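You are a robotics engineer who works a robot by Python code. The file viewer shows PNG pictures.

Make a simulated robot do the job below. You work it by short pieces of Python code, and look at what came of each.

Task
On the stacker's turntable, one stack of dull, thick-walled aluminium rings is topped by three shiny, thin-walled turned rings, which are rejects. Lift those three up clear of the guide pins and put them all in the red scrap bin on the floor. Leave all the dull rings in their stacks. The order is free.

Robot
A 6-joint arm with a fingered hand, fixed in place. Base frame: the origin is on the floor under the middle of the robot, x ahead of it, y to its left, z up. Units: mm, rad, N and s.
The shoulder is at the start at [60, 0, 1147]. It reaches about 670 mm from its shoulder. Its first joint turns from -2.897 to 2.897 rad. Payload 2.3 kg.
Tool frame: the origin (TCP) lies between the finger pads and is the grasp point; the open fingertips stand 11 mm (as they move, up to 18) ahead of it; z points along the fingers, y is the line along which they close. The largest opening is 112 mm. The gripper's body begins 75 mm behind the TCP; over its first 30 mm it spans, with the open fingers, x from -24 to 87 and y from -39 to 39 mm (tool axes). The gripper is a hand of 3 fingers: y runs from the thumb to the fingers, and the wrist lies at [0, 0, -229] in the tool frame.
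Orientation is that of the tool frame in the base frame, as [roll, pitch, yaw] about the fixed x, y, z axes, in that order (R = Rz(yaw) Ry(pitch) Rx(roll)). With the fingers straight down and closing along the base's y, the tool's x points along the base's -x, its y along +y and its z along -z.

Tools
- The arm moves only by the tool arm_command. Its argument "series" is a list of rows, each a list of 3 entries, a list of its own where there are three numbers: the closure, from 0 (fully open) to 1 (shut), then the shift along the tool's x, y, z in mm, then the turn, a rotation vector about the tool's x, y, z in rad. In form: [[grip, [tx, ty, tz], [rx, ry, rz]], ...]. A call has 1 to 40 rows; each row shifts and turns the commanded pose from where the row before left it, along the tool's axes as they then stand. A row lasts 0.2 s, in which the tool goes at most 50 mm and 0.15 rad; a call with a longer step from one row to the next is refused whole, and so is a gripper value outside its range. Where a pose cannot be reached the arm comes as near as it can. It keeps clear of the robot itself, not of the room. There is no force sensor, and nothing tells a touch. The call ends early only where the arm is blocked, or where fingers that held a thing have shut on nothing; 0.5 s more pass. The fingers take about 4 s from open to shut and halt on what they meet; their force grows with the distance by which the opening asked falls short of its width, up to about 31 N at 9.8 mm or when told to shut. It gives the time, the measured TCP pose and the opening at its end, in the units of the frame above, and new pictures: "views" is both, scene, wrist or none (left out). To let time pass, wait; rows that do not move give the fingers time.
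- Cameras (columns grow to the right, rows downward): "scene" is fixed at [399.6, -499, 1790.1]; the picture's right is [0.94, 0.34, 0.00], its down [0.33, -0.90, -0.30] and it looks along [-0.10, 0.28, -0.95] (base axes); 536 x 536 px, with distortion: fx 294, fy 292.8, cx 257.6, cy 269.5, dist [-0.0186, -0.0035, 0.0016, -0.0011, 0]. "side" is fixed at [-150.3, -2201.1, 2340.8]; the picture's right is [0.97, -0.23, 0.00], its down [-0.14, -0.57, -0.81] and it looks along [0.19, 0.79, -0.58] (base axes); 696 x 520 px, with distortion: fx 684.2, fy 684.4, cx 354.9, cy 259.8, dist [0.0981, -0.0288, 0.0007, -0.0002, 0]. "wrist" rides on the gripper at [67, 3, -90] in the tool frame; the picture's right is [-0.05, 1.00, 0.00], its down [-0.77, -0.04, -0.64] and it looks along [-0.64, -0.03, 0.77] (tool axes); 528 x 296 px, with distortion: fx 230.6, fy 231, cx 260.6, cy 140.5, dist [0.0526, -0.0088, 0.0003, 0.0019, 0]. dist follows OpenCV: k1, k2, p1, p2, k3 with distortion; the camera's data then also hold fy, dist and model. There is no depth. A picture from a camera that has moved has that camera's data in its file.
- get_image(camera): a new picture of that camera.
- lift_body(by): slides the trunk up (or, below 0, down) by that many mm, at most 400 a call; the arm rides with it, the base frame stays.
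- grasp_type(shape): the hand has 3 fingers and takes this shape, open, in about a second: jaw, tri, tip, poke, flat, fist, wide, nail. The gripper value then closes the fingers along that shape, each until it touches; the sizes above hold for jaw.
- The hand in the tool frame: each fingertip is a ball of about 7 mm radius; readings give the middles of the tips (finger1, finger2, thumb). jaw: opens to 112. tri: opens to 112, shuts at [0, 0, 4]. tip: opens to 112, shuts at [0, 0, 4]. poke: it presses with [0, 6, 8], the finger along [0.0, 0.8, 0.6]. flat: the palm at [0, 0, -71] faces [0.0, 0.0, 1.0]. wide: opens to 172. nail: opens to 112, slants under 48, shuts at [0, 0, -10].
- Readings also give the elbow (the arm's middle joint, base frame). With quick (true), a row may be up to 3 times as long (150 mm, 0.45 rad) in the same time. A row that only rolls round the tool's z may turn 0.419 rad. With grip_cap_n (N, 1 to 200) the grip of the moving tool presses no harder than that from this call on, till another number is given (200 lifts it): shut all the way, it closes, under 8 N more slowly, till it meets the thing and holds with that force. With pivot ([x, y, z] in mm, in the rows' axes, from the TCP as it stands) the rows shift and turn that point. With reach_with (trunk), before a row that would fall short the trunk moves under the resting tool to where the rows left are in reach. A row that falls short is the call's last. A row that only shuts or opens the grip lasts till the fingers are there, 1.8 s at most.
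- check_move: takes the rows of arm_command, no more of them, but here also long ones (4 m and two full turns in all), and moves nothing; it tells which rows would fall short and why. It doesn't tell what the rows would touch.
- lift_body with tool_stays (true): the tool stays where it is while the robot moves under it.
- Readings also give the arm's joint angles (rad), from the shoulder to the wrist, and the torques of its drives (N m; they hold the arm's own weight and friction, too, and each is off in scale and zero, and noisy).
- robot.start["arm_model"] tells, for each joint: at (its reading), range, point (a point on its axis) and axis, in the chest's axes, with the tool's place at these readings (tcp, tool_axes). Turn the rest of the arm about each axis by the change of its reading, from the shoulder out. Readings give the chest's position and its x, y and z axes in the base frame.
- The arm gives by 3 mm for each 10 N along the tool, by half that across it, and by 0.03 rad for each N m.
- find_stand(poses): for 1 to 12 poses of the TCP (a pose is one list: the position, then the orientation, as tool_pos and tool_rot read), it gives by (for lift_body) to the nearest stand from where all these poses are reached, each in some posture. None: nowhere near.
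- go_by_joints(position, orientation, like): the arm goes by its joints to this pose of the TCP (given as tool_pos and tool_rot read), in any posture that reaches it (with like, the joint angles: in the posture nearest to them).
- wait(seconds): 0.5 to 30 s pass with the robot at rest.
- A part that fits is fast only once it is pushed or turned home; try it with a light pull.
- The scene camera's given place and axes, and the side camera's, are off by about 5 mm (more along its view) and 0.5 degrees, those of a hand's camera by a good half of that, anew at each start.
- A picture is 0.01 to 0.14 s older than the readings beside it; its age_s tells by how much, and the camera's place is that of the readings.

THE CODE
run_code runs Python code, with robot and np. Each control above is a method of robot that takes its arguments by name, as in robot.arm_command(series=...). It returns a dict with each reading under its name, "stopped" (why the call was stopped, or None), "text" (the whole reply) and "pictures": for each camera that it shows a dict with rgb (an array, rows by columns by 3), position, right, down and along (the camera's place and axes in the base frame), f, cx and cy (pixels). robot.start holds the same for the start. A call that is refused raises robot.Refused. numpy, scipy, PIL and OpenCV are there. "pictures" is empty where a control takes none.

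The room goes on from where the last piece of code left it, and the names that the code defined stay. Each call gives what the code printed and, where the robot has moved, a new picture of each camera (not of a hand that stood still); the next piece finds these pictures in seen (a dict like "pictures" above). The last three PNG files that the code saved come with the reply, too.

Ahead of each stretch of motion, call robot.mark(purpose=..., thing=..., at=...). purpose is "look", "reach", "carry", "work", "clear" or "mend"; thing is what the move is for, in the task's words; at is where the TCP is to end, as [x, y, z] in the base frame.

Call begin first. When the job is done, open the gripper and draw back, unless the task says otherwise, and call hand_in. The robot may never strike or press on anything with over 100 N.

Request:
begin()

```text
The code runs in /workdir/runs/start0.
clock: 0.0
tool_pos: [170.7, -163.0, 1273.3]
tool_rot: [-3.141, 0.003, 3.139]
grip_width: 112.0
shape: jaw
fingertips: [[9.4, 61.6, 5.0], [-10.1, 61.9, 5.0], [-0.4, -63.8, 4.6]]
joint angles: [0.977, -0.016, 0.0, 1.096, -1.292, 2.859, 2.443]
joint torques: [0.0, -2.83, 0.0, -2.41, 0.01, 0.0, -0.03]
elbow: [74.6, -21.5, 1373.8]
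trunk travel left (down, up): [-502.0, 88.0]
chest position: [-1.6, 0.5, 1147.4]
chest axes: [[1.0, -0.0002, 0.001], [0.0002, 1.0, -0.0007], [-0.001, 0.0007, 1.0]]
at 0 s; pictures: scene, wrist, side
```

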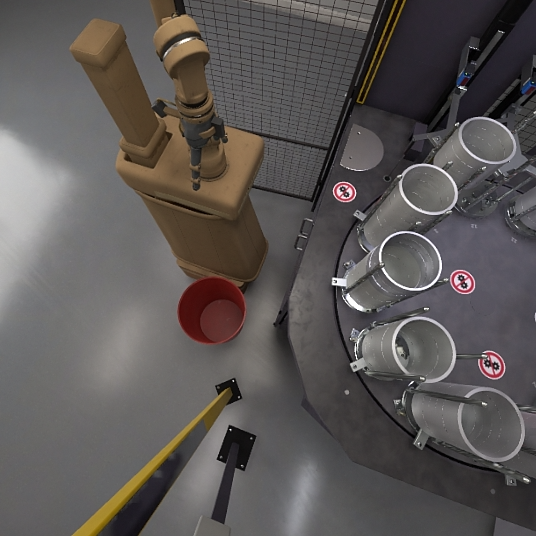

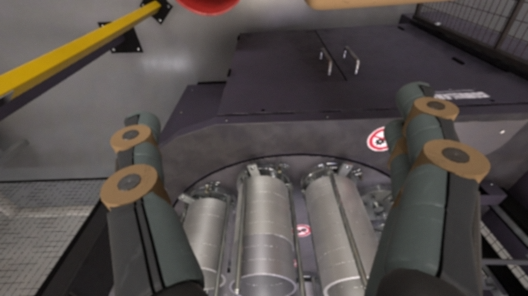

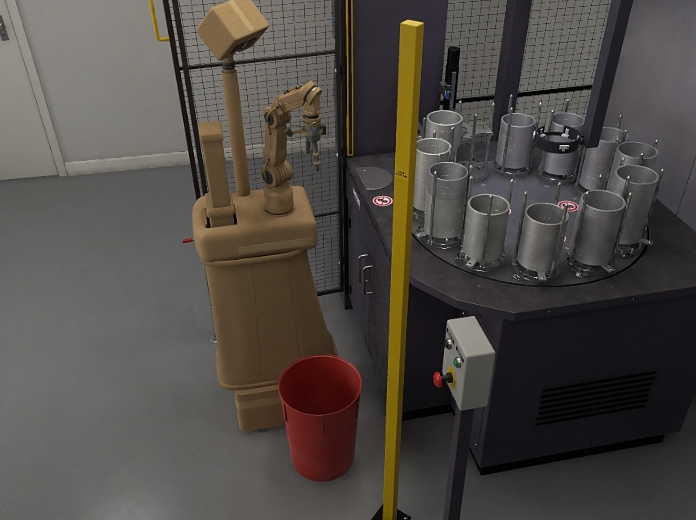

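```python
from PIL import Image
import cv2, pprint
s=robot.start
print({k:v for k,v in s.items() if k not in('pictures',)})
P=s['pictures']
for k in P: print(k,{a:b for a,b in P[k].items() if a!='rgb'})
def crop(p,box,sc,name):
    im=Image.fromarray(p['rgb']).crop(box); im=im.resize((int(im.width*sc),int(im.height*sc)),Image.LANCZOS); im.save(name)
crop(P['scene'],(320,100,536,400),4,'a.png')
crop(P['side'],(390,70,680,300),4,'b.png')
crop(P['wrist'],(150,140,400,296),4,'c.png')
```

```text
{'stopped': None, 'text': 'clock: 0.0\ntool_pos: [170.7, -163.0, 1273.3]\ntool_rot: [-3.141, 0.003, 3.139]\ngrip_width: 112.0\nshape: jaw\nfingertips: [[9.4, 61.6, 5.0], [-10.1, 61.9, 5.0], [-0.4, -63.8, 4.6]]\njoint angles: [0.977, -0.016, 0.0, 1.096, -1.292, 2.859, 2.443]\njoint torques: [0.0, -2.83, 0.0, -2.41, 0.01, 0.0, -0.03]\nelbow: [74.6, -21.5, 1373.8]\ntrunk travel left (down, up): [-502.0, 88.0]\nchest position: [-1.6, 0.5, 1147.4]\nchest axes: [[1.0, -0.0002, 0.001], [0.0002, 1.0, -0.0007], [-0.001, 0.0007, 1.0]]', 'clock': 0.0, 'tool_pos': [170.7, -163.0, 1273.3], 'tool_rot': [-3.141, 0.003, 3.139], 'grip_width': 112.0, 'shape': 'jaw', 'fingertips': [[9.4, 61.6, 5.0], [-10.1, 61.9, 5.0], [-0.4, -63.8, 4.6]], 'joint angles': [0.977, -0.016, 0.0, 1.096, -1.292, 2.859, 2.443], 'joint torques': [0.0, -2.83, 0.0, -2.41, 0.01, 0.0, -0.03], 'elbow': [74.6, -21.5, 1373.8], 'trunk travel left (down, up)': [-502.0, 88.0], 'chest position': [-1.6, 0.5, 1147.4], 'chest axes': [[1.0, -0.0002, 0.001], [0.0002, 1.0, -0.0007], [-0.001, 0.0007, 1.0]], 'arm_model': {'at': [0.97669, -0.01658, 0.0, 1.09659, -1.29224, 2.8585, 2.44364], 'range': [[-2.86234, 2.86234], [-1.46608, 2.05949], [0.0, 0.0], [0.03491, 2.56563], [-2.86234, 2.86234], [-2.86234, 2.86234], [-3.00197, 3.00197]], 'point':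 [[61.0, -0.7, -141.2], [61.1, -0.8, 0.0], [60.6, 0.0, 68.7], [76.0, -22.7, 229.3], [101.6, -60.4, 287.5], [172.5, -165.5, 355.1], [172.6, -165.5, 285.1]], 'axis': [[-0.001, 0.0007, -1.0], [0.8286, 0.5598, -0.0004], [0.0, 0.0, 0.0], [0.8286, 0.5598, -0.0004], [0.4942, -0.7312, 0.4702], [0.6634, -0.557, -0.4997], [0.0006, -0.0002, -1.0]], 'slides': [False, False, False, False, False, False, False], 'tcp': [172.7, -165.5, 126.3], 'tool_axes': [[-1.0, 0.0007, -0.0006], [0.0007, 1.0, -0.0002], [0.0006, -0.0002, -1.0]]}}
scene {'position': array([ 399.6, -499. , 1790.1]), 'right': array([0.9395, 0.3426, 0.    ]), 'down': array([ 0.3267, -0.8958, -0.3014]), 'along': array([-0.1033,  0.2832, -0.9535]), 'f': 294.0, 'cx': 257.6, 'cy': 269.5, 'fy': 292.8, 'dist': array([-0.0186, -0.0035,  0.0016, -0.0011,  0.    ]), 'model': 'radial', 'age_s': 0.084}
wrist {'position': array([ 101.7, -161.6, 1363.5]), 'right': array([ 0.0484,  0.9989, -0.0015]), 'down': array([ 0.7696, -0.0363,  0.6376]), 'along': array([ 0.6367, -0.032 , -0.7704]), 'f': 230.6, 'cx': 260.6, 'cy': 140.5, 'fy': 231.0, 'dist': array([ 0.0526, -0.0088,  0.0003,  0.0019,  0.    ]), 'model': 'radial', 'age_s': 0.035}
side {'position': array([ -150.3, -2201.1,  2340.8]), 'right': array([ 0.9726, -0.2326,  0.    ]), 'down': array([-0.1355, -0.5667, -0.8127]), 'along': array([ 0.189 ,  0.7904, -0.5827]), 'f': 684.2, 'cx': 354.9, 'cy': 259.8, 'fy': 684.4, 'dist': array([ 0.0981, -0.0288,  0.0007, -0.0002,  0.    ]), 'model': 'radial', 'age_s': 0.061}
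at 0 s; pictures: a.png, b.png, c.png
```

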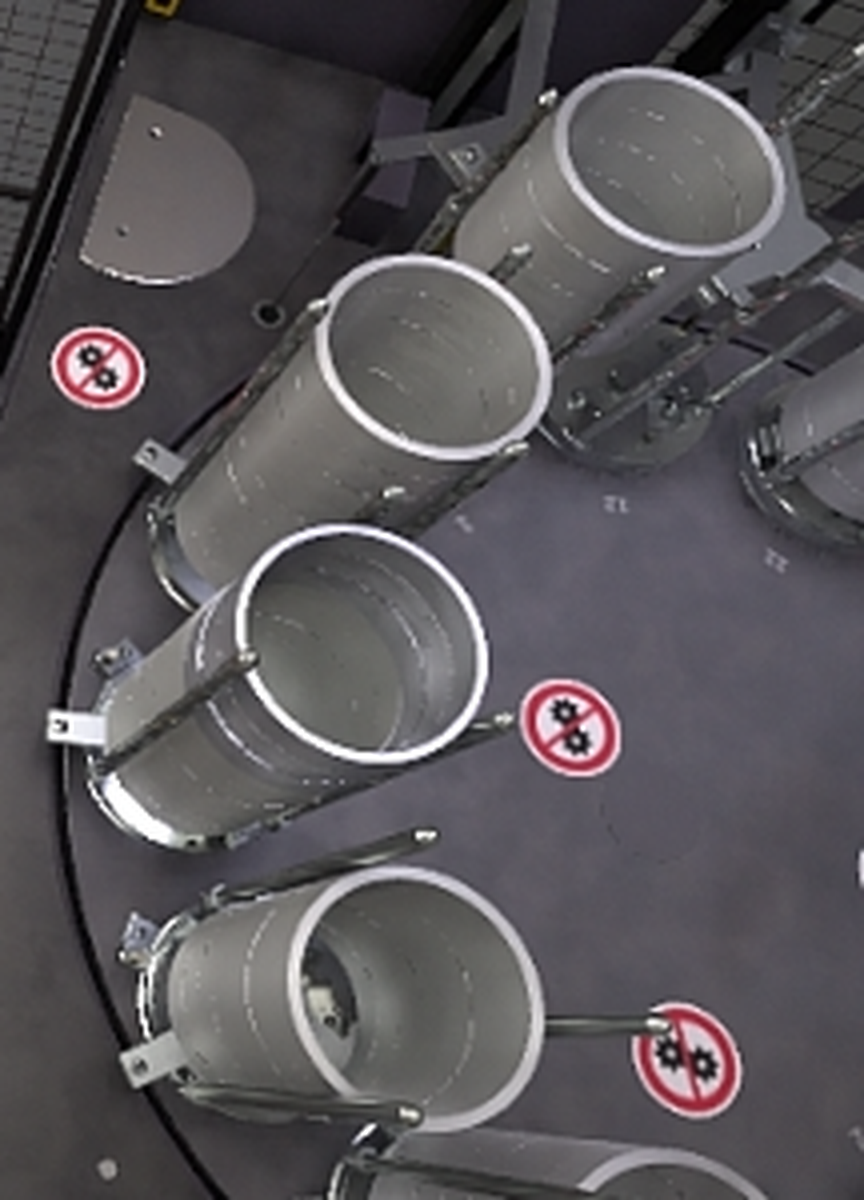

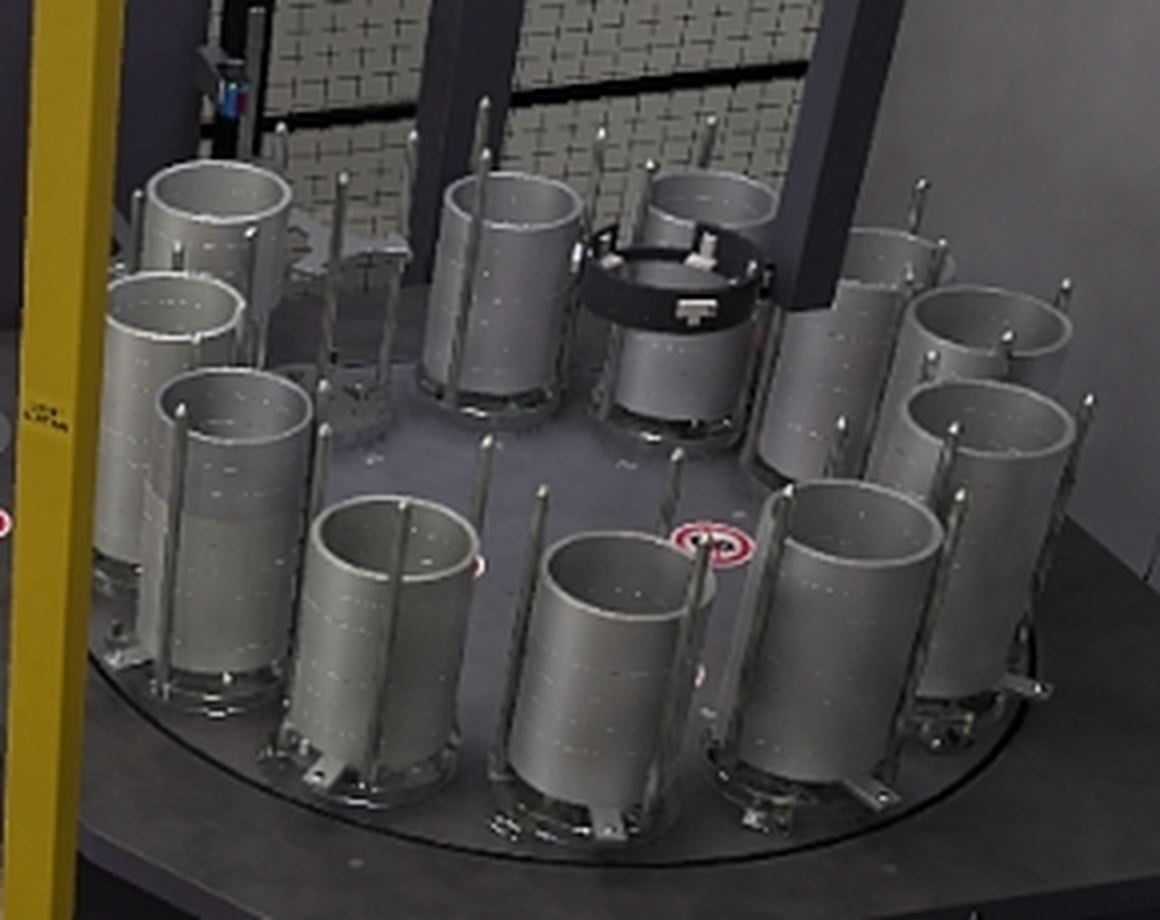

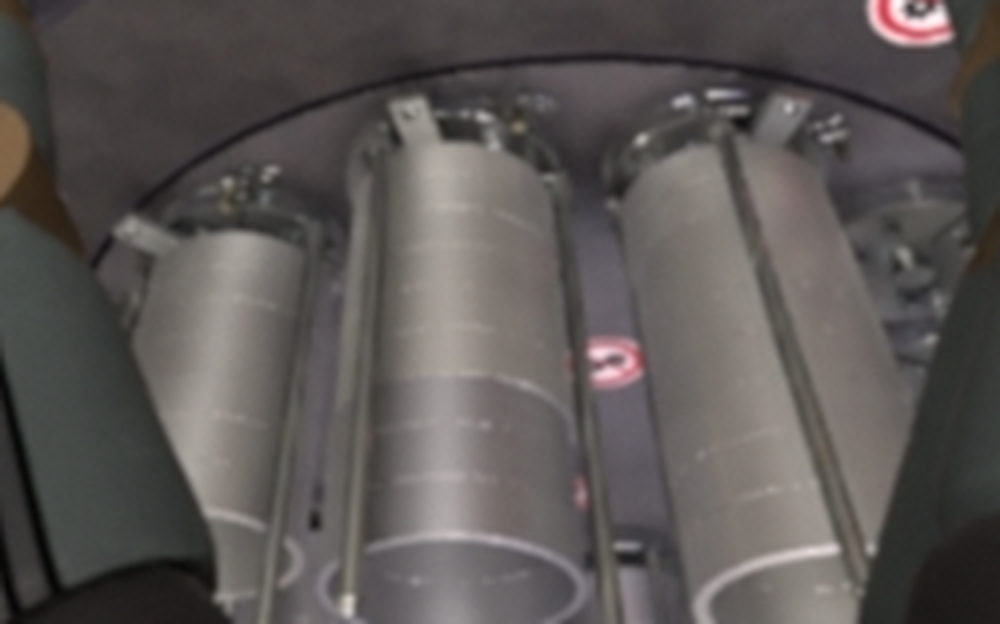

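```python
from scipy.spatial.transform import Rotation as Rot
from scipy.optimize import least_squares
def K(p): return np.array([[p['f'],0,p['cx']],[0,p.get('fy',p['f']),p['cy']],[0,0,1.]])
def Rc(p): return np.array([p['right'],p['down'],p['along']],float)
def ray(p,uv):
    n=cv2.undistortPoints(np.array([[uv]],float),K(p),np.array(p['dist'],float))[0,0]
    d=Rc(p).T@np.array([n[0],n[1],1]); return np.array(p['position'],float),d/np.linalg.norm(d)
def proj(p,X):
    X=np.atleast_2d(np.array(X,float)); Xc=(X-p['position'])@Rc(p).T
    return cv2.projectPoints(Xc,np.zeros(3),np.zeros(3),K(p),np.array(p['dist'],float))[0][:,0]
def tri(obs):
    A=np.zeros((3,3));b=np.zeros(3);rs=[ray(p,uv) for p,uv in obs]
    for o,d in rs:
        M=np.eye(3)-np.outer(d,d);A+=M;b+=M@o
    X=np.linalg.solve(A,b); return X.round(1),[round(float(np.linalg.norm(np.cross(X-o,d))),1) for o,d in rs]
def onz(p,uv,z):
    o,d=ray(p,uv); return o+d*(z-o[2])/d[2]
def crop(p,box,sc,name,pts=None,grid=True):
    im=Image.fromarray(p['rgb']).crop(box); im=np.array(im.resize((int(im.width*sc),int(im.height*sc)),Image.BICUBIC))
    if pts is not None:
        for u,v in pts:
            cv2.circle(im,(int(round((u+.5-box[0])*sc-.5)),int(round((v+.5-box[1])*sc-.5))),1,(0,255,0),-1)
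    if grid:
        for u in range((box[0]//10+1)*10,box[2],10):
            x=int((u+.5-box[0])*sc); cv2.line(im,(x,0),(x,8),(255,255,0),1); 
            if sc>=5 or u%20==0: cv2.putText(im,str(u),(x-12,20),0,.4,(255,255,0),1)
        for v in range((box[1]//10+1)*10,box[3],10):
            y=int((v+.5-box[1])*sc); cv2.line(im,(0,y),(8,y),(255,255,0),1)
            if sc>=5 or v%20==0: cv2.putText(im,str(v),(10,y+4),0,.4,(255,255,0),1)
    Image.fromarray(im).save(name)
crop(P['scene'],(325,210,465,330),8,'a.png')
crop(P['side'],(410,145,490,260),9,'b.png')
crop(P['wrist'],(210,150,330,296),7,'c.png')
```

```text
at 0 s; pictures: a.png, b.png, c.png
```

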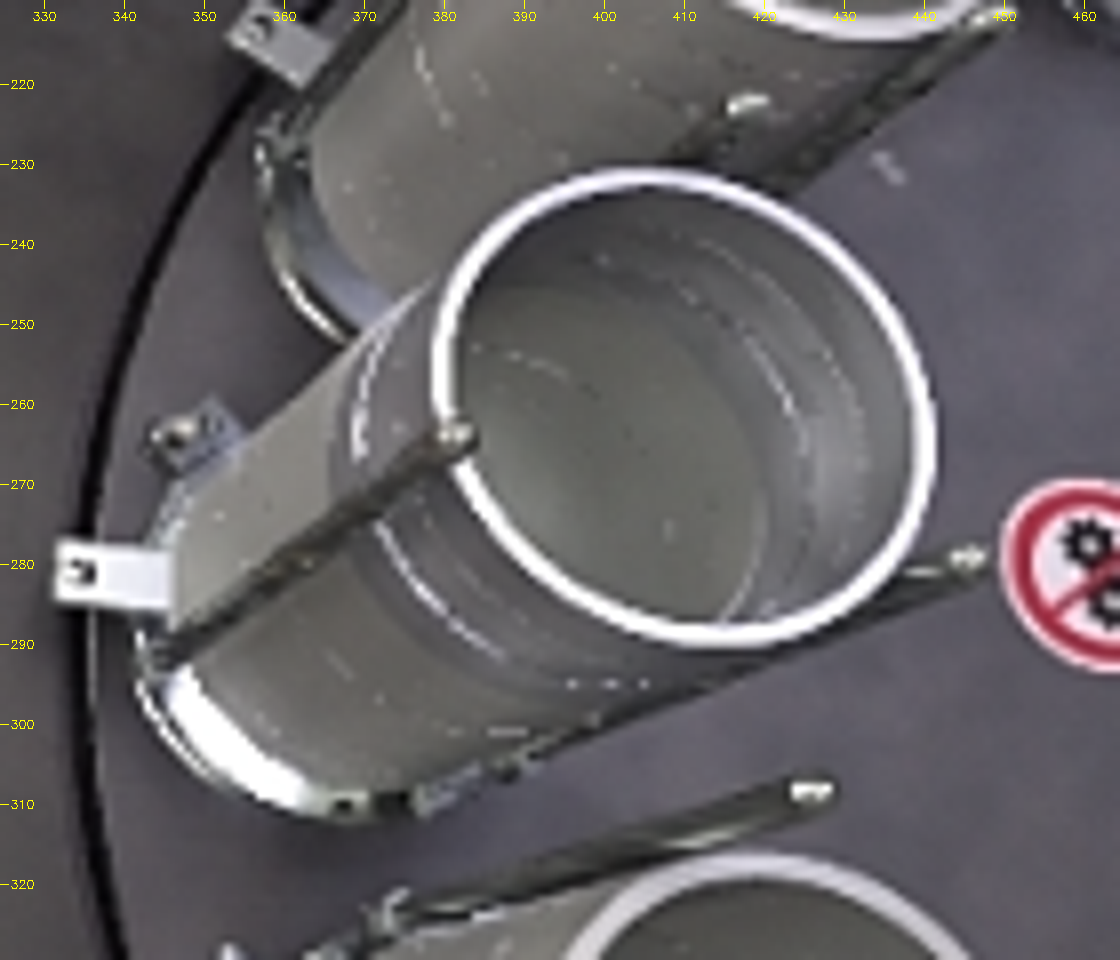

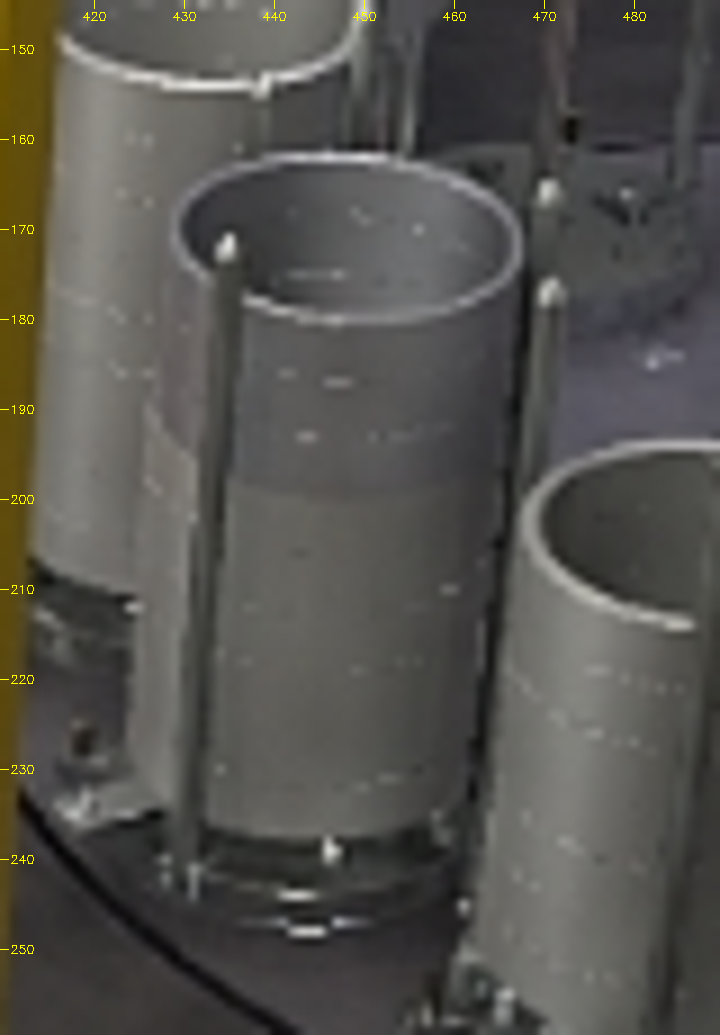

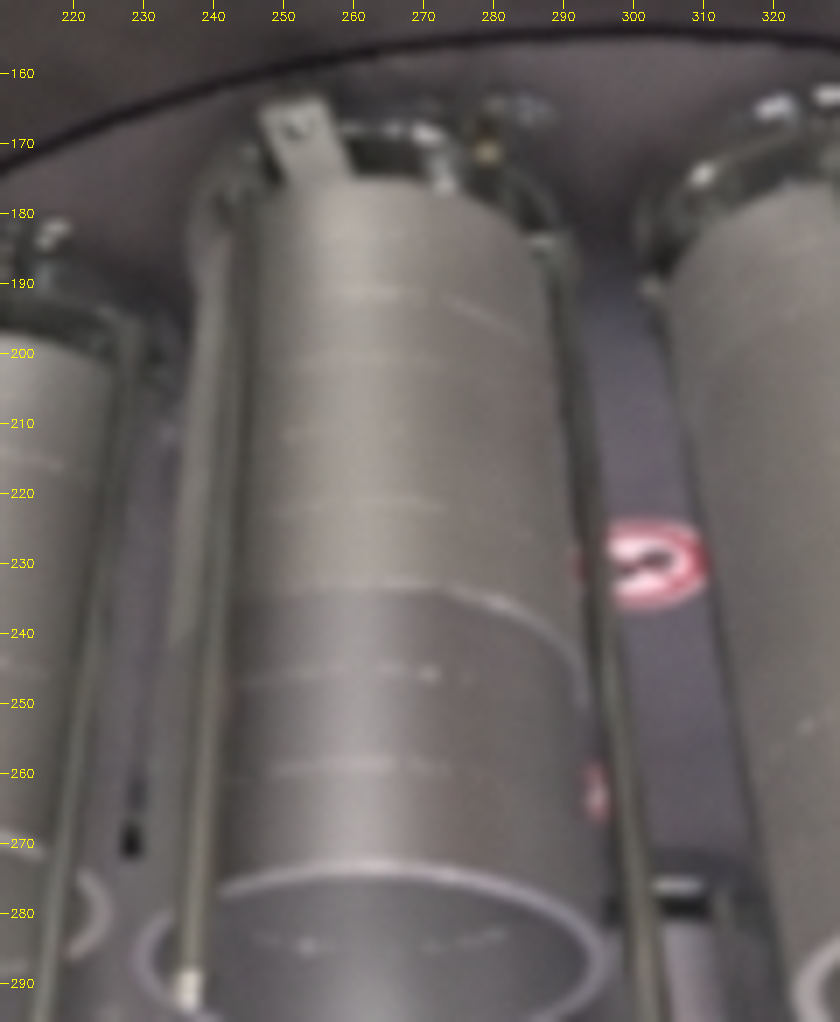

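```python
sc_,sd,wr=P['scene'],P['side'],P['wrist']
def c2p(box,sc,pts): return [((x+.5)/sc+box[0]-.5,(y+.5)/sc+box[1]-.5) for x,y in pts]
rim_sc=c2p((325,210),8,[(650,177),(540,203),(470,275),(443,370),(470,490),(560,582),(650,625),(730,637),(830,612),(905,535),(926,440),(900,330),(830,245),(740,193)])
rim_sd=c2p((410,145),9,[(177,228),(220,178),(340,157),(450,177),(519,245),(470,298),(350,320),(260,303)])
rim_wr=c2p((210,150),7,[(145,960),(230,890),(370,866),(500,884),(570,916),(598,960),(570,1003)])
def circ(c,r,n=720):
    t=np.linspace(0,2*np.pi,n,endpoint=False); return np.c_[c[0]+r*np.cos(t),c[1]+r*np.sin(t),np.full(n,c[2])]
def fitc(obs,x0):
    def f(x):
        out=[]
        for p,pts in obs:
            q=proj(p,circ(x[:3],x[3],2000))
            for u in pts:
                i=np.argmin(((q-u)**2).sum(1)); t=q[(i+1)%len(q)]-q[i-1]; t/=np.linalg.norm(t); e=np.array(u)-q[i]; out.append(t[0]*e[1]-t[1]*e[0])
        return np.array(out)
    r=least_squares(f,x0,diff_step=1e-4); return r.x.round(1),np.sqrt((r.fun**2).mean()).round(2)
print(tri([(sc_,(410,260)),(sd,(448,171))]))
x0=[650,-200,1130,65]
print('all',fitc([(sc_,rim_sc),(sd,rim_sd),(wr,rim_wr)],x0))
print('sc sd',fitc([(sc_,rim_sc),(sd,rim_sd)],x0))
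print('sc wr',fitc([(sc_,rim_sc),(wr,rim_wr)],x0))
print('pinA',tri([(sc_,(381.5,263.8)),(sd,(434.7,171.5)),(wr,(236.5,291.5))]))
print('pinB',tri([(sc_,(418,222.3)),(sd,(438.7,154))]))
print('pinC',tri([(sc_,(445.3,279)),(sd,(470.4,165.7))]))
print('pinD',tri([(sc_,(426,308.3)),(sd,(470.6,176.7))]))
crop(sc_,(160,255,270,365),8,'a.png')
crop(sd,(260,335,380,495),6,'b.png')
```

```text
(array([ 656.5, -183.1, 1181.1]), [13.5, 13.5])
all (array([ 645. , -182.7, 1182.4,   67.6]), np.float64(2.13))
sc sd (array([ 646.4, -179.7, 1179.2,   68.3]), np.float64(2.38))
sc wr (array([ 641.4, -182.7, 1183.8,   66.9]), np.float64(0.46))
pinA (array([ 589. , -228.7, 1209.8]), [13.1, 14.5, 3.3])
pinB (array([ 645.5, -105. , 1210.8]), [14.5, 14.5])
pinC (array([ 727.4, -209.6, 1204.2]), [14.0, 14.0])
pinD (array([ 698.2, -287. , 1206.3]), [13.7, 13.7])
at 0 s; pictures: a.png, b.png
```

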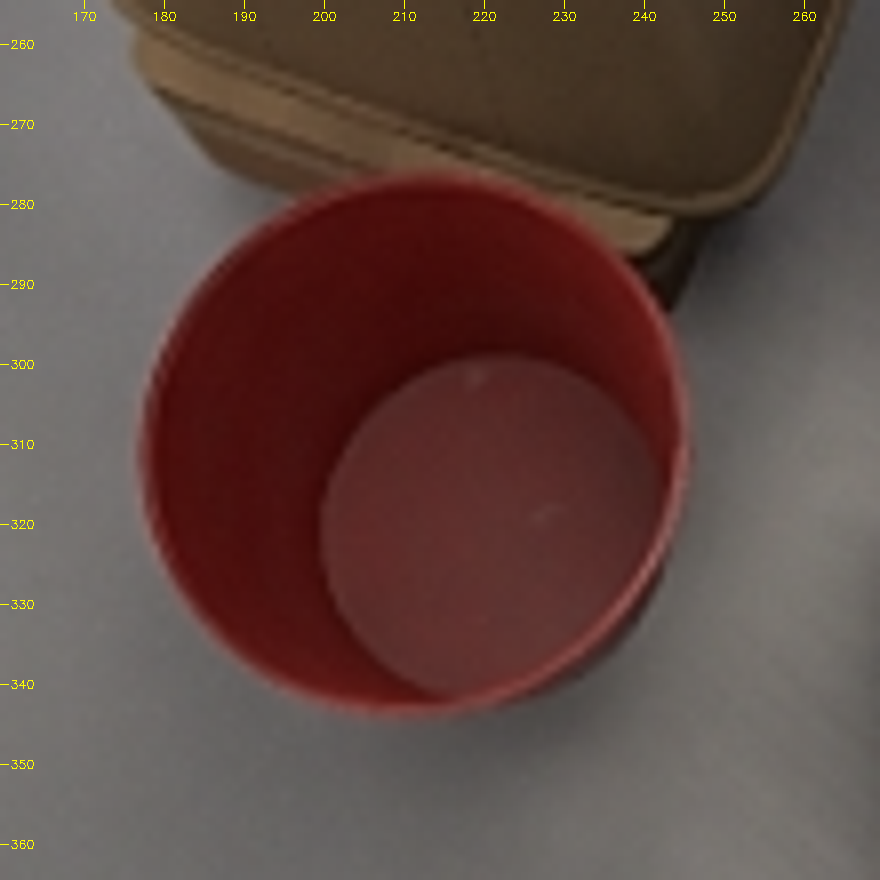

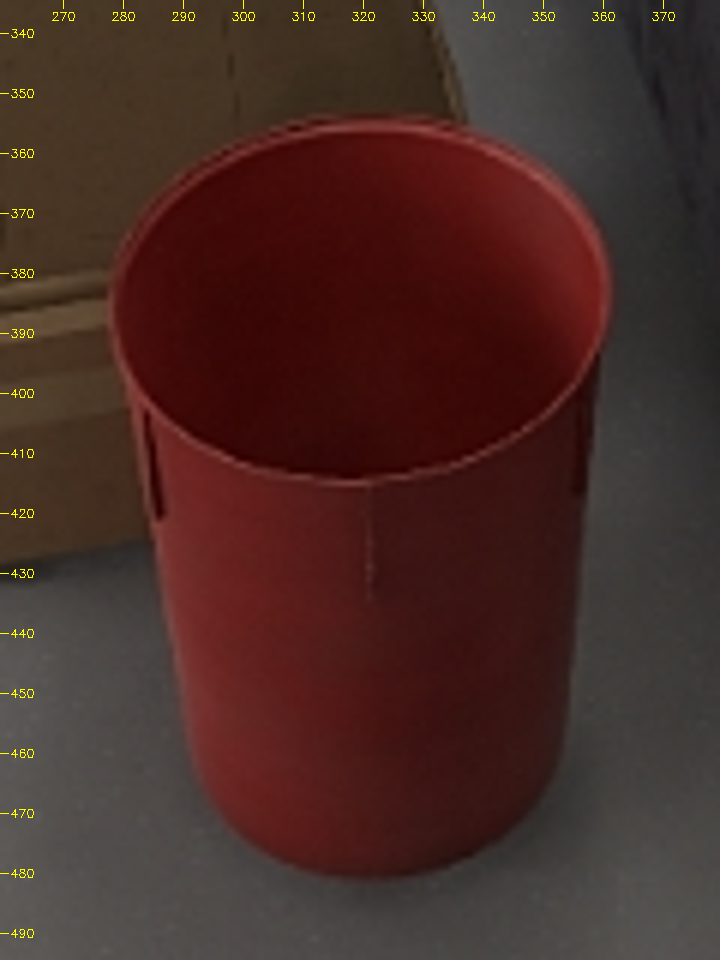

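```python
bin_sc=c2p((160,255),8,[(430,174),(300,202),(190,305),(144,460),(190,620),(290,692),(400,712),(530,678),(630,585),(684,440),(650,290),(560,206)])
bin_sd=c2p((260,335),6,[(370,122),(230,152),(140,230),(111,310),(150,400),(250,467),(360,483),(480,455),(570,385),(608,285),(570,195),(480,140)])
print('bin',fitc([(sc_,bin_sc),(sd,bin_sd)],[130,-400,400,150]))
# seams
c=np.array([641.4,-182.7,1183.8])
for v in [273.3,258.6,245.2,233.3,221,210,200.5,191,175]:
    o,d=ray(wr,(262,v)); t=(c[0]-69-o[0])/d[0]; print(v,(o+d*t).round(1))
print('pinA',tri([(sc_,(381.5,263.8)),(wr,(236.5,291.5))]))
for n,uv in dict(A=(381.5,263.8),B=(418,222.3),C=(445.3,279),D=(426,308.3),E=(399,176.5),F=(449,212),G=(450,163)).items():
    q=onz(sc_,uv,1212); print(n,q.round(1),np.hypot(*(q-c)[:2]).round(1),np.degrees(np.arctan2(*(q-c)[1::-1])).round(0))
Rt=Rot.from_euler('xyz',s['tool_rot']).as_matrix()
tips=np.array(s['fingertips'])@Rt.T+s['tool_pos']
crop(sc_,(140,70,260,220),7,'a.png',proj(sc_,tips))
crop(sd,(240,70,360,230),6,'b.png',proj(sd,tips))
crop(wr,(0,0,528,296),2,'c.png',proj(wr,tips))
```

```text
bin (array([ 135.9, -356.6,  430.1,  157.4]), np.float64(3.07))
273.3 [ 572.4 -182.3 1183.6]
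258.6 [ 572.4 -182.2 1157.5]
245.2 [ 572.4 -182.  1131.3]
233.3 [ 572.4 -181.9 1105.9]
221 [ 572.4 -181.8 1077.1]
210 [ 572.4 -181.7 1049. ]
200.5 [ 572.4 -181.6 1022.7]
191 [ 572.4 -181.5  994.2]
175 [ 572.4 -181.3  940.7]
pinA (array([ 575.2, -227.5, 1211.6]), [0.8, 0.8])
A [ 575.4 -226.8 1212. ] 79.4 -146.0
B [ 630.1 -104.  1212. ] 79.5 98.0
C [ 707.7 -213.6 1212. ] 73.1 -25.0
D [ 680.6 -288.4 1212. ] 112.7 -70.0
E [ 567.    -1.6 1212. ] 195.8 112.0
F [ 691.4  -54.  1212. ] 138.1 69.0
G [ 674.5   79.4 1212. ] 264.2 83.0
at 0 s; pictures: a.png, b.png, c.png
```

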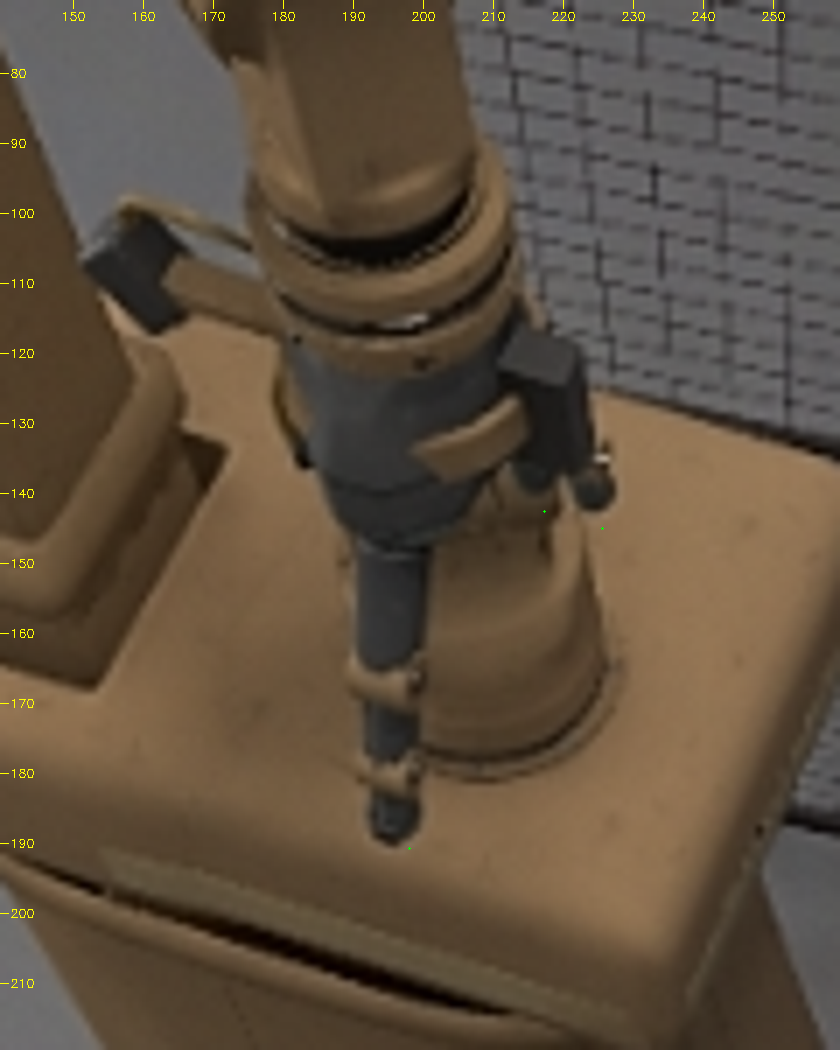

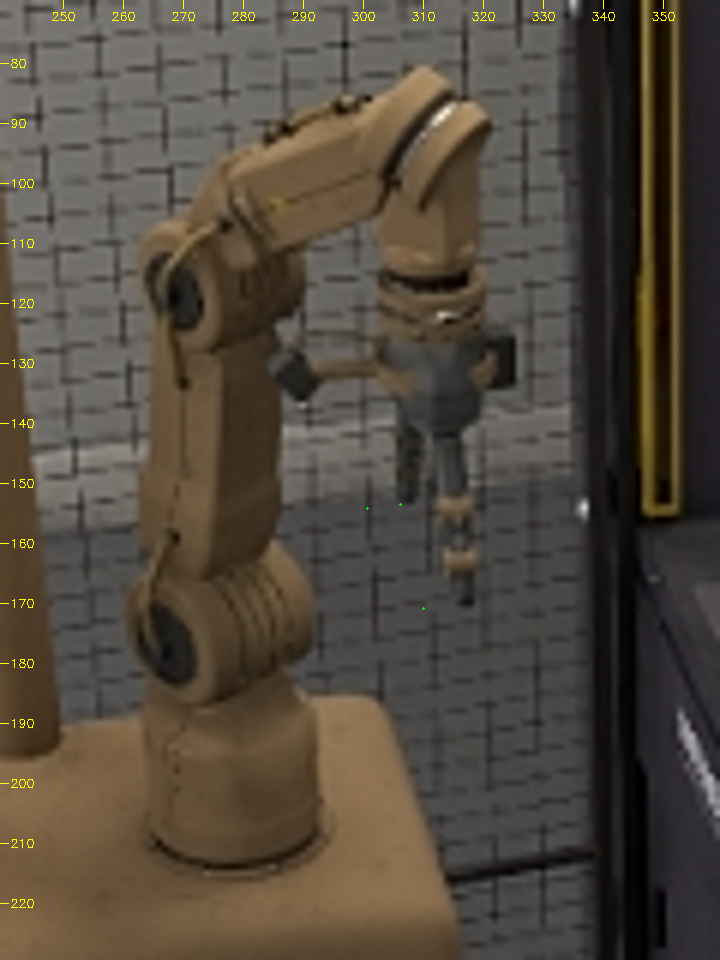

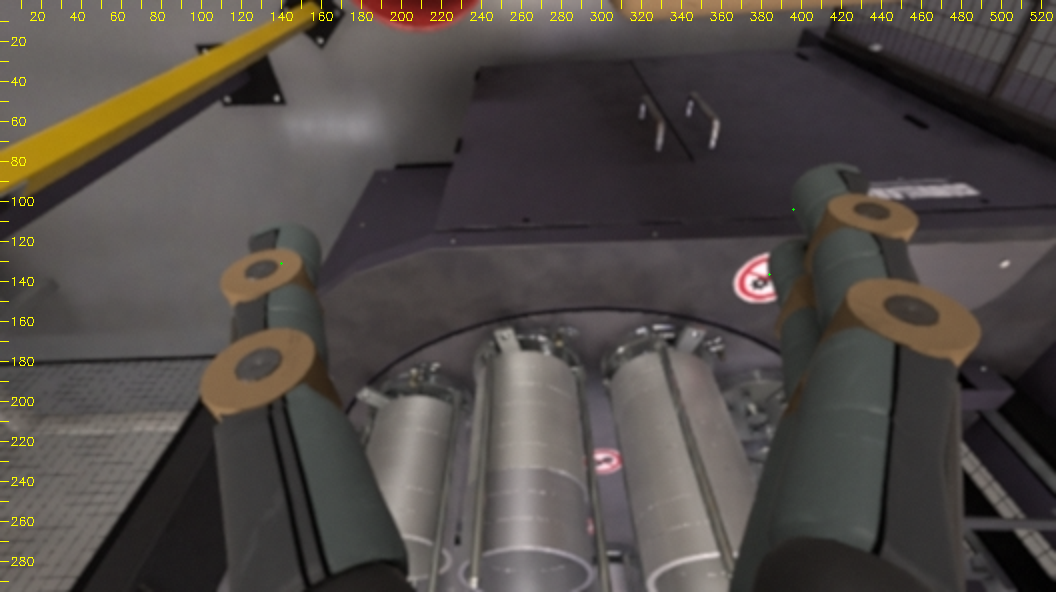

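```python
AM=s['arm_model']; q0=np.array(AM['at']); PT=np.array(AM['point']); AX=np.array(AM['axis']); RG=np.array(AM['range'])
def fk(q,cz=1147.4,pts=False):
    R=np.eye(3);t=np.zeros(3);J=[]
    for i in range(7):
        J.append(R@PT[i]+t)
        if i==2: continue
        Ri=Rot.from_rotvec(AX[i]/np.linalg.norm(AX[i])*(q[i]-q0[i])).as_matrix()
        t=R@(PT[i]-Ri@PT[i])+t; R=R@Ri
    off=np.array([-1.6,.5,cz])
    p=R@np.array(AM['tcp'])+t+off; Rr=R@np.array(AM['tool_axes']).T
    return (p,Rr,np.array(J)+off) if pts else (p,Rr)
idx=[0,1,3,4,5,6]
def ik(p,R,qs,cz):
    def f(x):
        q=np.zeros(7);q[idx]=x;a,b=fk(q,cz); return np.r_[a-p,200*Rot.from_matrix(b@R.T).as_rotvec()]
    r=least_squares(f,np.clip(np.array(qs)[idx],RG[idx,0]+1e-3,RG[idx,1]-1e-3),bounds=(RG[idx,0],RG[idx,1]))
    q=np.zeros(7);q[idx]=r.x; return q,np.linalg.norm(r.fun)
def Rlean(az,th,opt):
    az=np.radians(az);th=np.radians(th);u=np.array([np.cos(az),np.sin(az),0]);k=np.array([0,0,1.])
    z=np.sin(th)*u-np.cos(th)*k; y=(np.cos(th)*u+np.sin(th)*k)*opt
    return np.c_[np.cross(y,z),y,z]
def interp(p0,R0,p1,R1,f):
    return p0+(p1-p0)*f, Rot.from_rotvec(Rot.from_matrix(R1@R0.T).as_rotvec()*f).as_matrix()@R0
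p0=np.array(s['tool_pos']);R0=Rt
for opt in (1,-1):
    R1=Rlean(-20,40,opt); p1=np.array([560,-155,1240.])
    q=q0.copy()
    for f in np.linspace(0,1,9):
        p,R=interp(p0+[0,0,88],R0,p1,R1,f); q,e=ik(p,R,q,1235.4); print(opt,round(f,2),q.round(2),round(e,1))
    R2=Rlean(-78,0,opt); p2=np.array([125,-305,850.])
    for pp,RR in [(np.array([430,-150,1260.]),Rlean(-25,35,opt)),(np.array([300,-260,1200.]),Rlean(-50,20,opt)),(np.array([130,-305,1050.]),Rlean(-78,5,opt)),(p2,R2),(p2-[0,0,100],R2)]:
        q,e=ik(pp,RR,q,1235.4); print('   ',pp,q.round(2),round(e,1))
for th in (32,35,38,40,42,45):
    for z in (1170,1215,1245):
        R1=Rlean(-20,th,-1); g=np.array([578,-160,z])+R1[:,2]*7
        print(th,z,robot.find_stand(poses=[list(map(float,g))+list(map(float,Rot.from_matrix(R1).as_euler('xyz')))])['text'][:150].replace('\n',' '))
# finger joints in tool frame
wt=dict(wr); wt.update(position=np.array([67,3,-90.]),right=Rt.T@wr['right'],down=Rt.T@wr['down'],along=Rt.T@wr['along'])
for n,uv,x in [('thDIP',(130,134),9),('thPIP',(129,181),10),('fDIP',(436,104),19),('fPIP',(455,154),20)]:
    o,d=ray(wt,uv); print(n,(o+d*(x-o[0])/d[0]).round(1))
```

```text
1 0.0 [ 0.97 -0.03  0.    1.11 -1.27  2.84  2.47] 0.0
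1 0.12 [ 0.9   0.06  0.    1.09 -0.97  2.62  3.  ] 3.6
1 0.25 [ 0.89  0.29  0.    0.81 -1.06  2.86  3.  ] 32.3
1 0.38 [ 0.96  0.45  0.    0.68 -0.91  2.86  3.  ] 83.6
1 0.5 [ 1.    0.61  0.    0.56 -0.78  2.86  3.  ] 139.3
1 0.62 [ 1.03  0.77  0.    0.46 -0.65  2.86  3.  ] 196.3
1 0.75 [ 1.06  0.92  0.    0.41 -0.5   2.86  3.  ] 253.7
1 0.88 [ 1.1   1.05  0.    0.46 -0.31  2.86  3.  ] 310.3
1 1.0 [ 1.12  1.21  0.    0.7  -0.01  2.86  3.  ] 362.9
    [ 430. -150. 1260.] [ 1.39  0.67  0.    1.18 -0.3   2.86  3.  ] 318.9
    [ 300. -260. 1200.] [ 1.81  0.74  0.    1.08 -0.55  2.86  3.  ] 323.2
    [ 130. -305. 1050.] [ 2.2   1.6   0.    0.23 -0.73  2.86  3.  ] 332.3
    [ 125. -305.  850.] [ 2.34  2.06  0.    0.03 -0.74  2.86  3.  ] 343.2
    [ 125. -305.  750.] [ 2.33  2.06  0.    0.03 -0.82  2.86  3.  ] 377.3
-1 0.0 [ 0.97 -0.03  0.    1.11 -1.27  2.84  2.47] 0.0
-1 0.12 [ 0.78 -0.03  0.    1.21 -0.91  2.39  2.88] 0.0
-1 0.25 [ 0.65  0.02  0.    1.22 -0.76  2.15  3.  ] 6.7
-1 0.38 [ 0.57  0.13  0.    1.16 -0.67  2.    3.  ] 17.3
-1 0.5 [ 0.49  0.23  0.    1.12 -0.58  1.81  3.  ] 22.5
-1 0.62 [ 0.43  0.31  0.    1.11 -0.48  1.58  3.  ] 22.7
-1 0.75 [ 0.38  0.41  0.    1.1  -0.39  1.35  3.  ] 18.3
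-1 0.88 [ 0.32  0.52  0.    1.06 -0.34  1.13  3.  ] 9.9
-1 1.0 [ 0.28  0.66  0.    0.96 -0.31  0.96  2.98] 0.0
    [ 430. -150. 1260.] [ 0.36  0.11  0.    1.65 -0.29  0.9   3.  ] 1.1
    [ 300. -260. 1200.] [ 0.81  0.16  0.    1.74 -0.31  1.04  2.94] 0.0
    [ 130. -305. 1050.] [ 1.34  0.5   0.    1.96 -0.18  0.7   2.98] 0.0
    [ 125. -305.  850.] [ 1.37  1.27  0.    1.61 -0.03  0.31  3.  ] 2.7
    [ 125. -305.  750.] [ 1.37  1.72  0.    1.13 -0.04  0.34  3.  ] 2.6
32 1170 by: None
32 1215 by: None
32 1245 by: None
35 1170 by: None
35 1215 by: None
35 1245 by: None
38 1170 by: None
38 1215 by: None
38 1245 by: None
40 1170 by: None
40 1215 by: None
40 1245 by: None
42 1170 by: None
42 1215 by: None
42 1245 by: None
45 1170 by: None
45 1215 by: None
45 1245 by: None
thDIP [  9. -55. -12.]
thPIP [ 10.  -43.  -39.1]
fDIP [ 19.   65.2 -14. ]
fPIP [ 20.   54.3 -41.5]
at 0 s; pictures: scene, wrist, side
```

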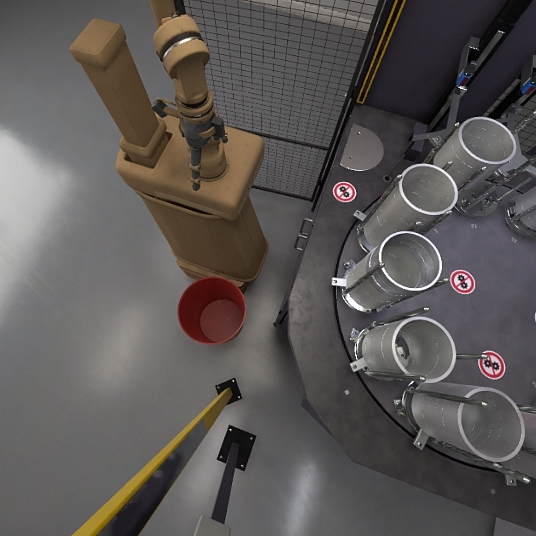

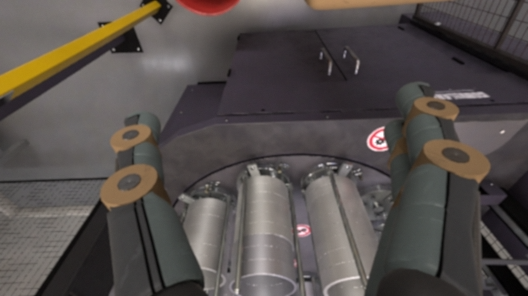

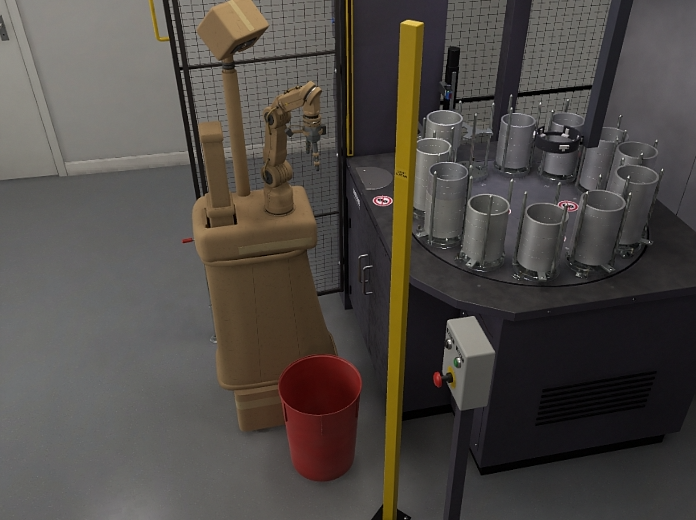

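```python
rng=np.random.default_rng(0)
def allik(p,R,cz,n=30):
    out=[]
    for i in range(n):
        qs=rng.uniform(RG[:,0],RG[:,1]); q,e=ik(p,R,qs,cz)
        if e<.5 and not any(np.abs(q-o).max()<.05 for o in out): out.append(q)
    return out
def pose6(p,R): return [float(v) for v in p]+[float(v) for v in Rot.from_matrix(R).as_euler('xyz')]
def row(pa,Ra,pb,Rb,g): return [float(g),[float(v) for v in Ra.T@(pb-pa)],[float(v) for v in Rot.from_matrix(Ra.T@Rb).as_rotvec()]]
print(robot.find_stand(poses=[pose6(p0,R0)])['text'])
for opt in (1,-1):
  for th,z in ((40,1120),(40,1170),(40,1235),(50,1170)):
    R1=Rlean(-20,th,opt); g=np.array([582,-161,z])
    print(opt,th,z,[q.round(2).tolist() for q in allik(g,R1,1235)])
    print(robot.find_stand(poses=[pose6(g,R1)])['text'])
    print(robot.check_move(series=[row(p0,R0,g,R1,0)])['text'])
```

```text
by: 0.0
1 40 1120 [[0.28, 0.88, 0.0, 1.12, -0.24, 0.51, 0.02]]
by: None
would fall short: row 1 (row 1: joint 6 at its end (1 is at the shoulder); short by 390.0 mm and 1.763 rad; another posture of the arm reaches the last pose; with reach_with the robot looks for a place from which the rows are in reach)
fingertips at the last pose, as now bent (base frame): [[634.0, -170.0, 1155.0], [627.0, -188.0, 1155.0], [539.0, -146.0, 1076.0]]
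1 40 1170 [[0.28, 0.82, 0.0, 1.0, -0.26, 0.72, -0.07]]
by: None
would fall short: row 1 (row 1: joint 6 at its end (1 is at the shoulder); short by 370.0 mm and 1.745 rad; the last pose is in reach with the trunk moved by 50.0 mm; with reach_with the robot looks for a place from which the rows are in reach)
fingertips at the last pose, as now bent (base frame): [[634.0, -170.0, 1205.0], [627.0, -188.0, 1205.0], [540.0, -146.0, 1126.0]]
1 40 1235 [[0.28, 0.85, 0.0, 0.64, -0.36, 1.12, -0.22], [-2.86, -1.47, 0.0, 0.64, 2.44, 1.98, -0.6], [-2.86, -1.47, 0.0, 0.64, 0.61, -1.98, -2.44]]
by: None
would fall short: row 1 (row 1: joint 6 at its end (1 is at the shoulder); short by 345.0 mm and 1.676 rad; no clear posture reaches the last pose from here; it does with the tool turned by [0.14, -0.436, 0.244] rad about the base axes; with reach_with the robot looks for a place from which the rows are in reach)
fingertips at the last pose, as now bent (base frame): [[634.0, -170.0, 1270.0], [627.0, -188.0, 1270.0], [540.0, -146.0, 1191.0]]
1 50 1170 [[0.27, 0.7, 0.0, 1.35, -0.33, 0.25, 0.25]]
by: 0.0
would fall short: row 1 (row 1: joint 6 at its end (1 is at the shoulder); short by 369.0 mm and 1.763 rad; another posture of the arm reaches the last pose; with reach_with the robot looks for a place from which the rows are in reach)
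fingertips at the last pose, as now bent (base frame): [[627.0, -167.0, 1214.0], [620.0, -186.0, 1214.0], [547.0, -149.0, 1119.0]]
-1 40 1120 []
by: None
would fall short: row 1 (row 1: joint 6 at its end (1 is at the shoulder); short by 354.0 mm and 1.117 rad; another posture of the arm reaches the last pose; with reach_with the robot looks for a place from which the rows are in reach)
fingertips at the last pose, as now bent (base frame): [[537.0, -156.0, 1076.0], [544.0, -137.0, 1076.0], [630.0, -179.0, 1157.0]]
-1 40 1170 []
by: None
would fall short: row 1 (row 1: joint 6 at its end (1 is at the shoulder); short by 325.0 mm and 1.065 rad; the last pose is in reach with the trunk moved by 50.0 mm; with reach_with the robot looks for a place from which the rows are in reach)
fingertips at the last pose, as now bent (base frame): [[537.0, -156.0, 1126.0], [544.0, -137.0, 1126.0], [630.0, -179.0, 1207.0]]
-1 40 1235 [[0.28, 0.85, 0.0, 0.64, -0.36, 1.12, 2.92], [-2.86, -1.47, 0.0, 0.64, 0.61, -1.98, 0.7], [-2.86, -1.47, 0.0, 0.64, 2.44, 1.98, 2.54]]
by: None
would fall short: row 1 (row 1: joint 6 at its end (1 is at the shoulder); short by 238.0 mm and 0.803 rad; no clear posture reaches the last pose from here; it does with the tool turned by [-0.175, -0.489, 0.0] rad about the base axes; with reach_with the robot looks for a place from which the rows are in reach)
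fingertips at the last pose, as now bent (base frame): [[538.0, -156.0, 1191.0], [544.0, -137.0, 1191.0], [631.0, -179.0, 1272.0]]
-1 50 1170 [[0.27, 0.7, 0.0, 1.35, -0.33, 0.25, -2.9]]
by: None
would fall short: row 1 (row 1: joint 6 at its end (1 is at the shoulder); short by 342.0 mm and 1.169 rad; the last pose is in reach with the trunk moved by 50.0 mm; with reach_with the robot looks for a place from which the rows are in reach)
fingertips at the last pose, as now bent (base frame): [[545.0, -159.0, 1119.0], [552.0, -140.0, 1119.0], [624.0, -177.0, 1215.0]]
at 0 s; pictures: scene, wrist, side
```

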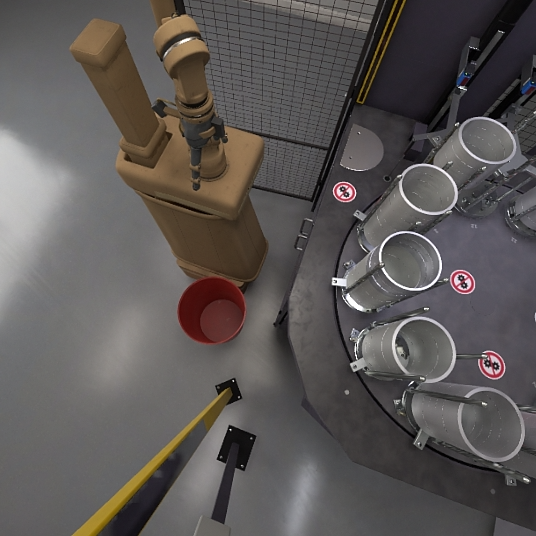

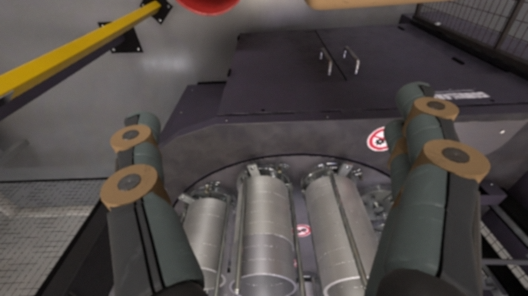

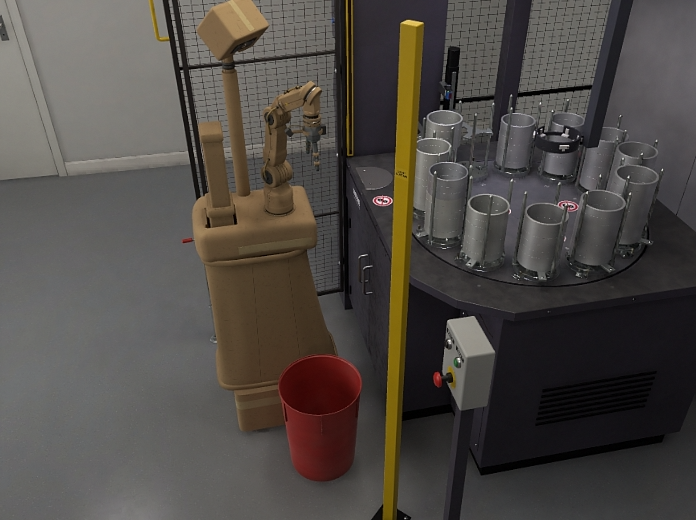

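```python
LOG=[]
def upd(r):
    global cur
    cur=r; LOG.append(r); print(r['text'].replace('\n',' | ')); return r
def curpose(): return np.array(cur['tool_pos']),Rot.from_euler('xyz',cur['tool_rot']).as_matrix()
robot.mark(purpose='reach',thing='top shiny ring',at=[582,-161,1168])
upd(robot.lift_body(by=85))
upd(robot.grasp_type(shape='nail'))
pc,Rc_=curpose(); cz=cur['chest position'][2]
qa=np.array(cur['joint angles'])
AZ=-21; RG1=Rlean(AZ,40,1); pre=np.array([570,-156,1228.])
qb,e=ik(pre,RG1,[0.28,0.85,0,0.64,-0.36,1.12,-0.22],cz); print(qb.round(2),e)
def ease(n,a=0.2):
    t=(np.arange(n)+.5)/n; v=np.minimum(1,np.minimum(t,1-t)/a); v=np.sin(v*np.pi/2); return np.cumsum(v)/v.sum()
def jpath(qa,qb,pa,Ra,cz,n,a=.12):
    fa,Fa=fk(qa,cz); dp=pa-fa; dR=Rot.from_matrix(Ra@Fa.T).as_rotvec(); out=[]
    for f in ease(n,a):
        p,R=fk(qa+(qb-qa)*f,cz); out.append((p+dp*(1-f),Rot.from_rotvec(dR*(1-f)).as_matrix()@Rot.from_matrix(R).as_matrix()))
    return out
def torows(pa,Ra,path,gs):
    rows=[];gs=np.broadcast_to(gs,len(path))
    for (p,R),g in zip(path,gs):
        rows.append(row(pa,Ra,p,R,g)); pa,Ra=p,R
    print('rows',len(rows),'max',max(np.linalg.norm(r[1]) for r in rows).round(1),max(np.linalg.norm(r[2]) for r in rows).round(3))
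    return rows
path=jpath(qa,qb,pc,Rc_,cz,36)
rows=torows(pc,Rc_,path,np.clip(np.linspace(-.2,.85,36),0,.76))
print(np.array([p for p,R in path])[::3].round(0))
print(robot.check_move(series=rows)['text'])
```

```text
clock: 1.3 | tool_pos: [169.6, -164.0, 1359.3] | tool_rot: [-3.141, 0.004, 3.139] | grip_width: 112.0 | shape: jaw | fingertips: [[9.4, 61.6, 5.0], [-10.1, 61.9, 5.0], [-0.4, -63.8, 4.6]] | joint angles: [0.979, -0.016, 0.0, 1.1, -1.278, 2.845, 2.456] | joint torques: [0.19, -2.72, -0.11, -2.12, -0.05, 0.02, -0.03] | elbow: [74.6, -22.7, 1462.9] | trunk travel left (down, up): [-587.0, 3.0] | chest position: [-1.6, 0.2, 1233.3] | chest axes: [[1.0, 0.0, 0.001], [0.0, 1.0, -0.0006], [-0.001, 0.0006, 1.0]]
clock: 2.2 | tool_pos: [171.5, -164.0, 1357.8] | tool_rot: [-3.141, 0.004, 3.139] | grip_width: 112.0 | shape: nail | fingertips: [[9.4, 61.6, 5.0], [-10.1, 61.9, 5.0], [-0.4, -63.8, 4.6]] | joint angles: [0.977, -0.017, 0.0, 1.098, -1.286, 2.852, 2.449] | joint torques: [0.0, -2.74, -0.07, -2.41, 0.01, 0.0, -0.02] | elbow: [75.8, -20.4, 1461.0] | trunk travel left (down, up): [-587.0, 3.0] | chest position: [-1.0, 2.1, 1231.6] | chest axes: [[1.0, 0.0, 0.001], [0.0, 1.0, -0.0007], [-0.001, 0.0007, 1.0]]
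[ 0.27  0.73  0.    0.88 -0.34  0.97 -0.13] 2.606733719999281e-13
rows 36 max 17.4 0.143
[[ 172. -165. 1357.]
 [ 181. -179. 1349.]
 [ 199. -198. 1338.]
 [ 225. -216. 1327.]
 [ 257. -231. 1314.]
 [ 295. -241. 1302.]
 [ 338. -245. 1288.]
 [ 383. -242. 1275.]
 [ 431. -232. 1262.]
 [ 477. -215. 1250.]
 [ 522. -191. 1239.]
 [ 561. -164. 1230.]]
every row is in reach
fingertips at the last pose, as now bent (base frame): [[621.0, -165.0, 1263.0], [614.0, -183.0, 1263.0], [527.0, -140.0, 1184.0]]
at 2 s; pictures: scene, wrist, side
```

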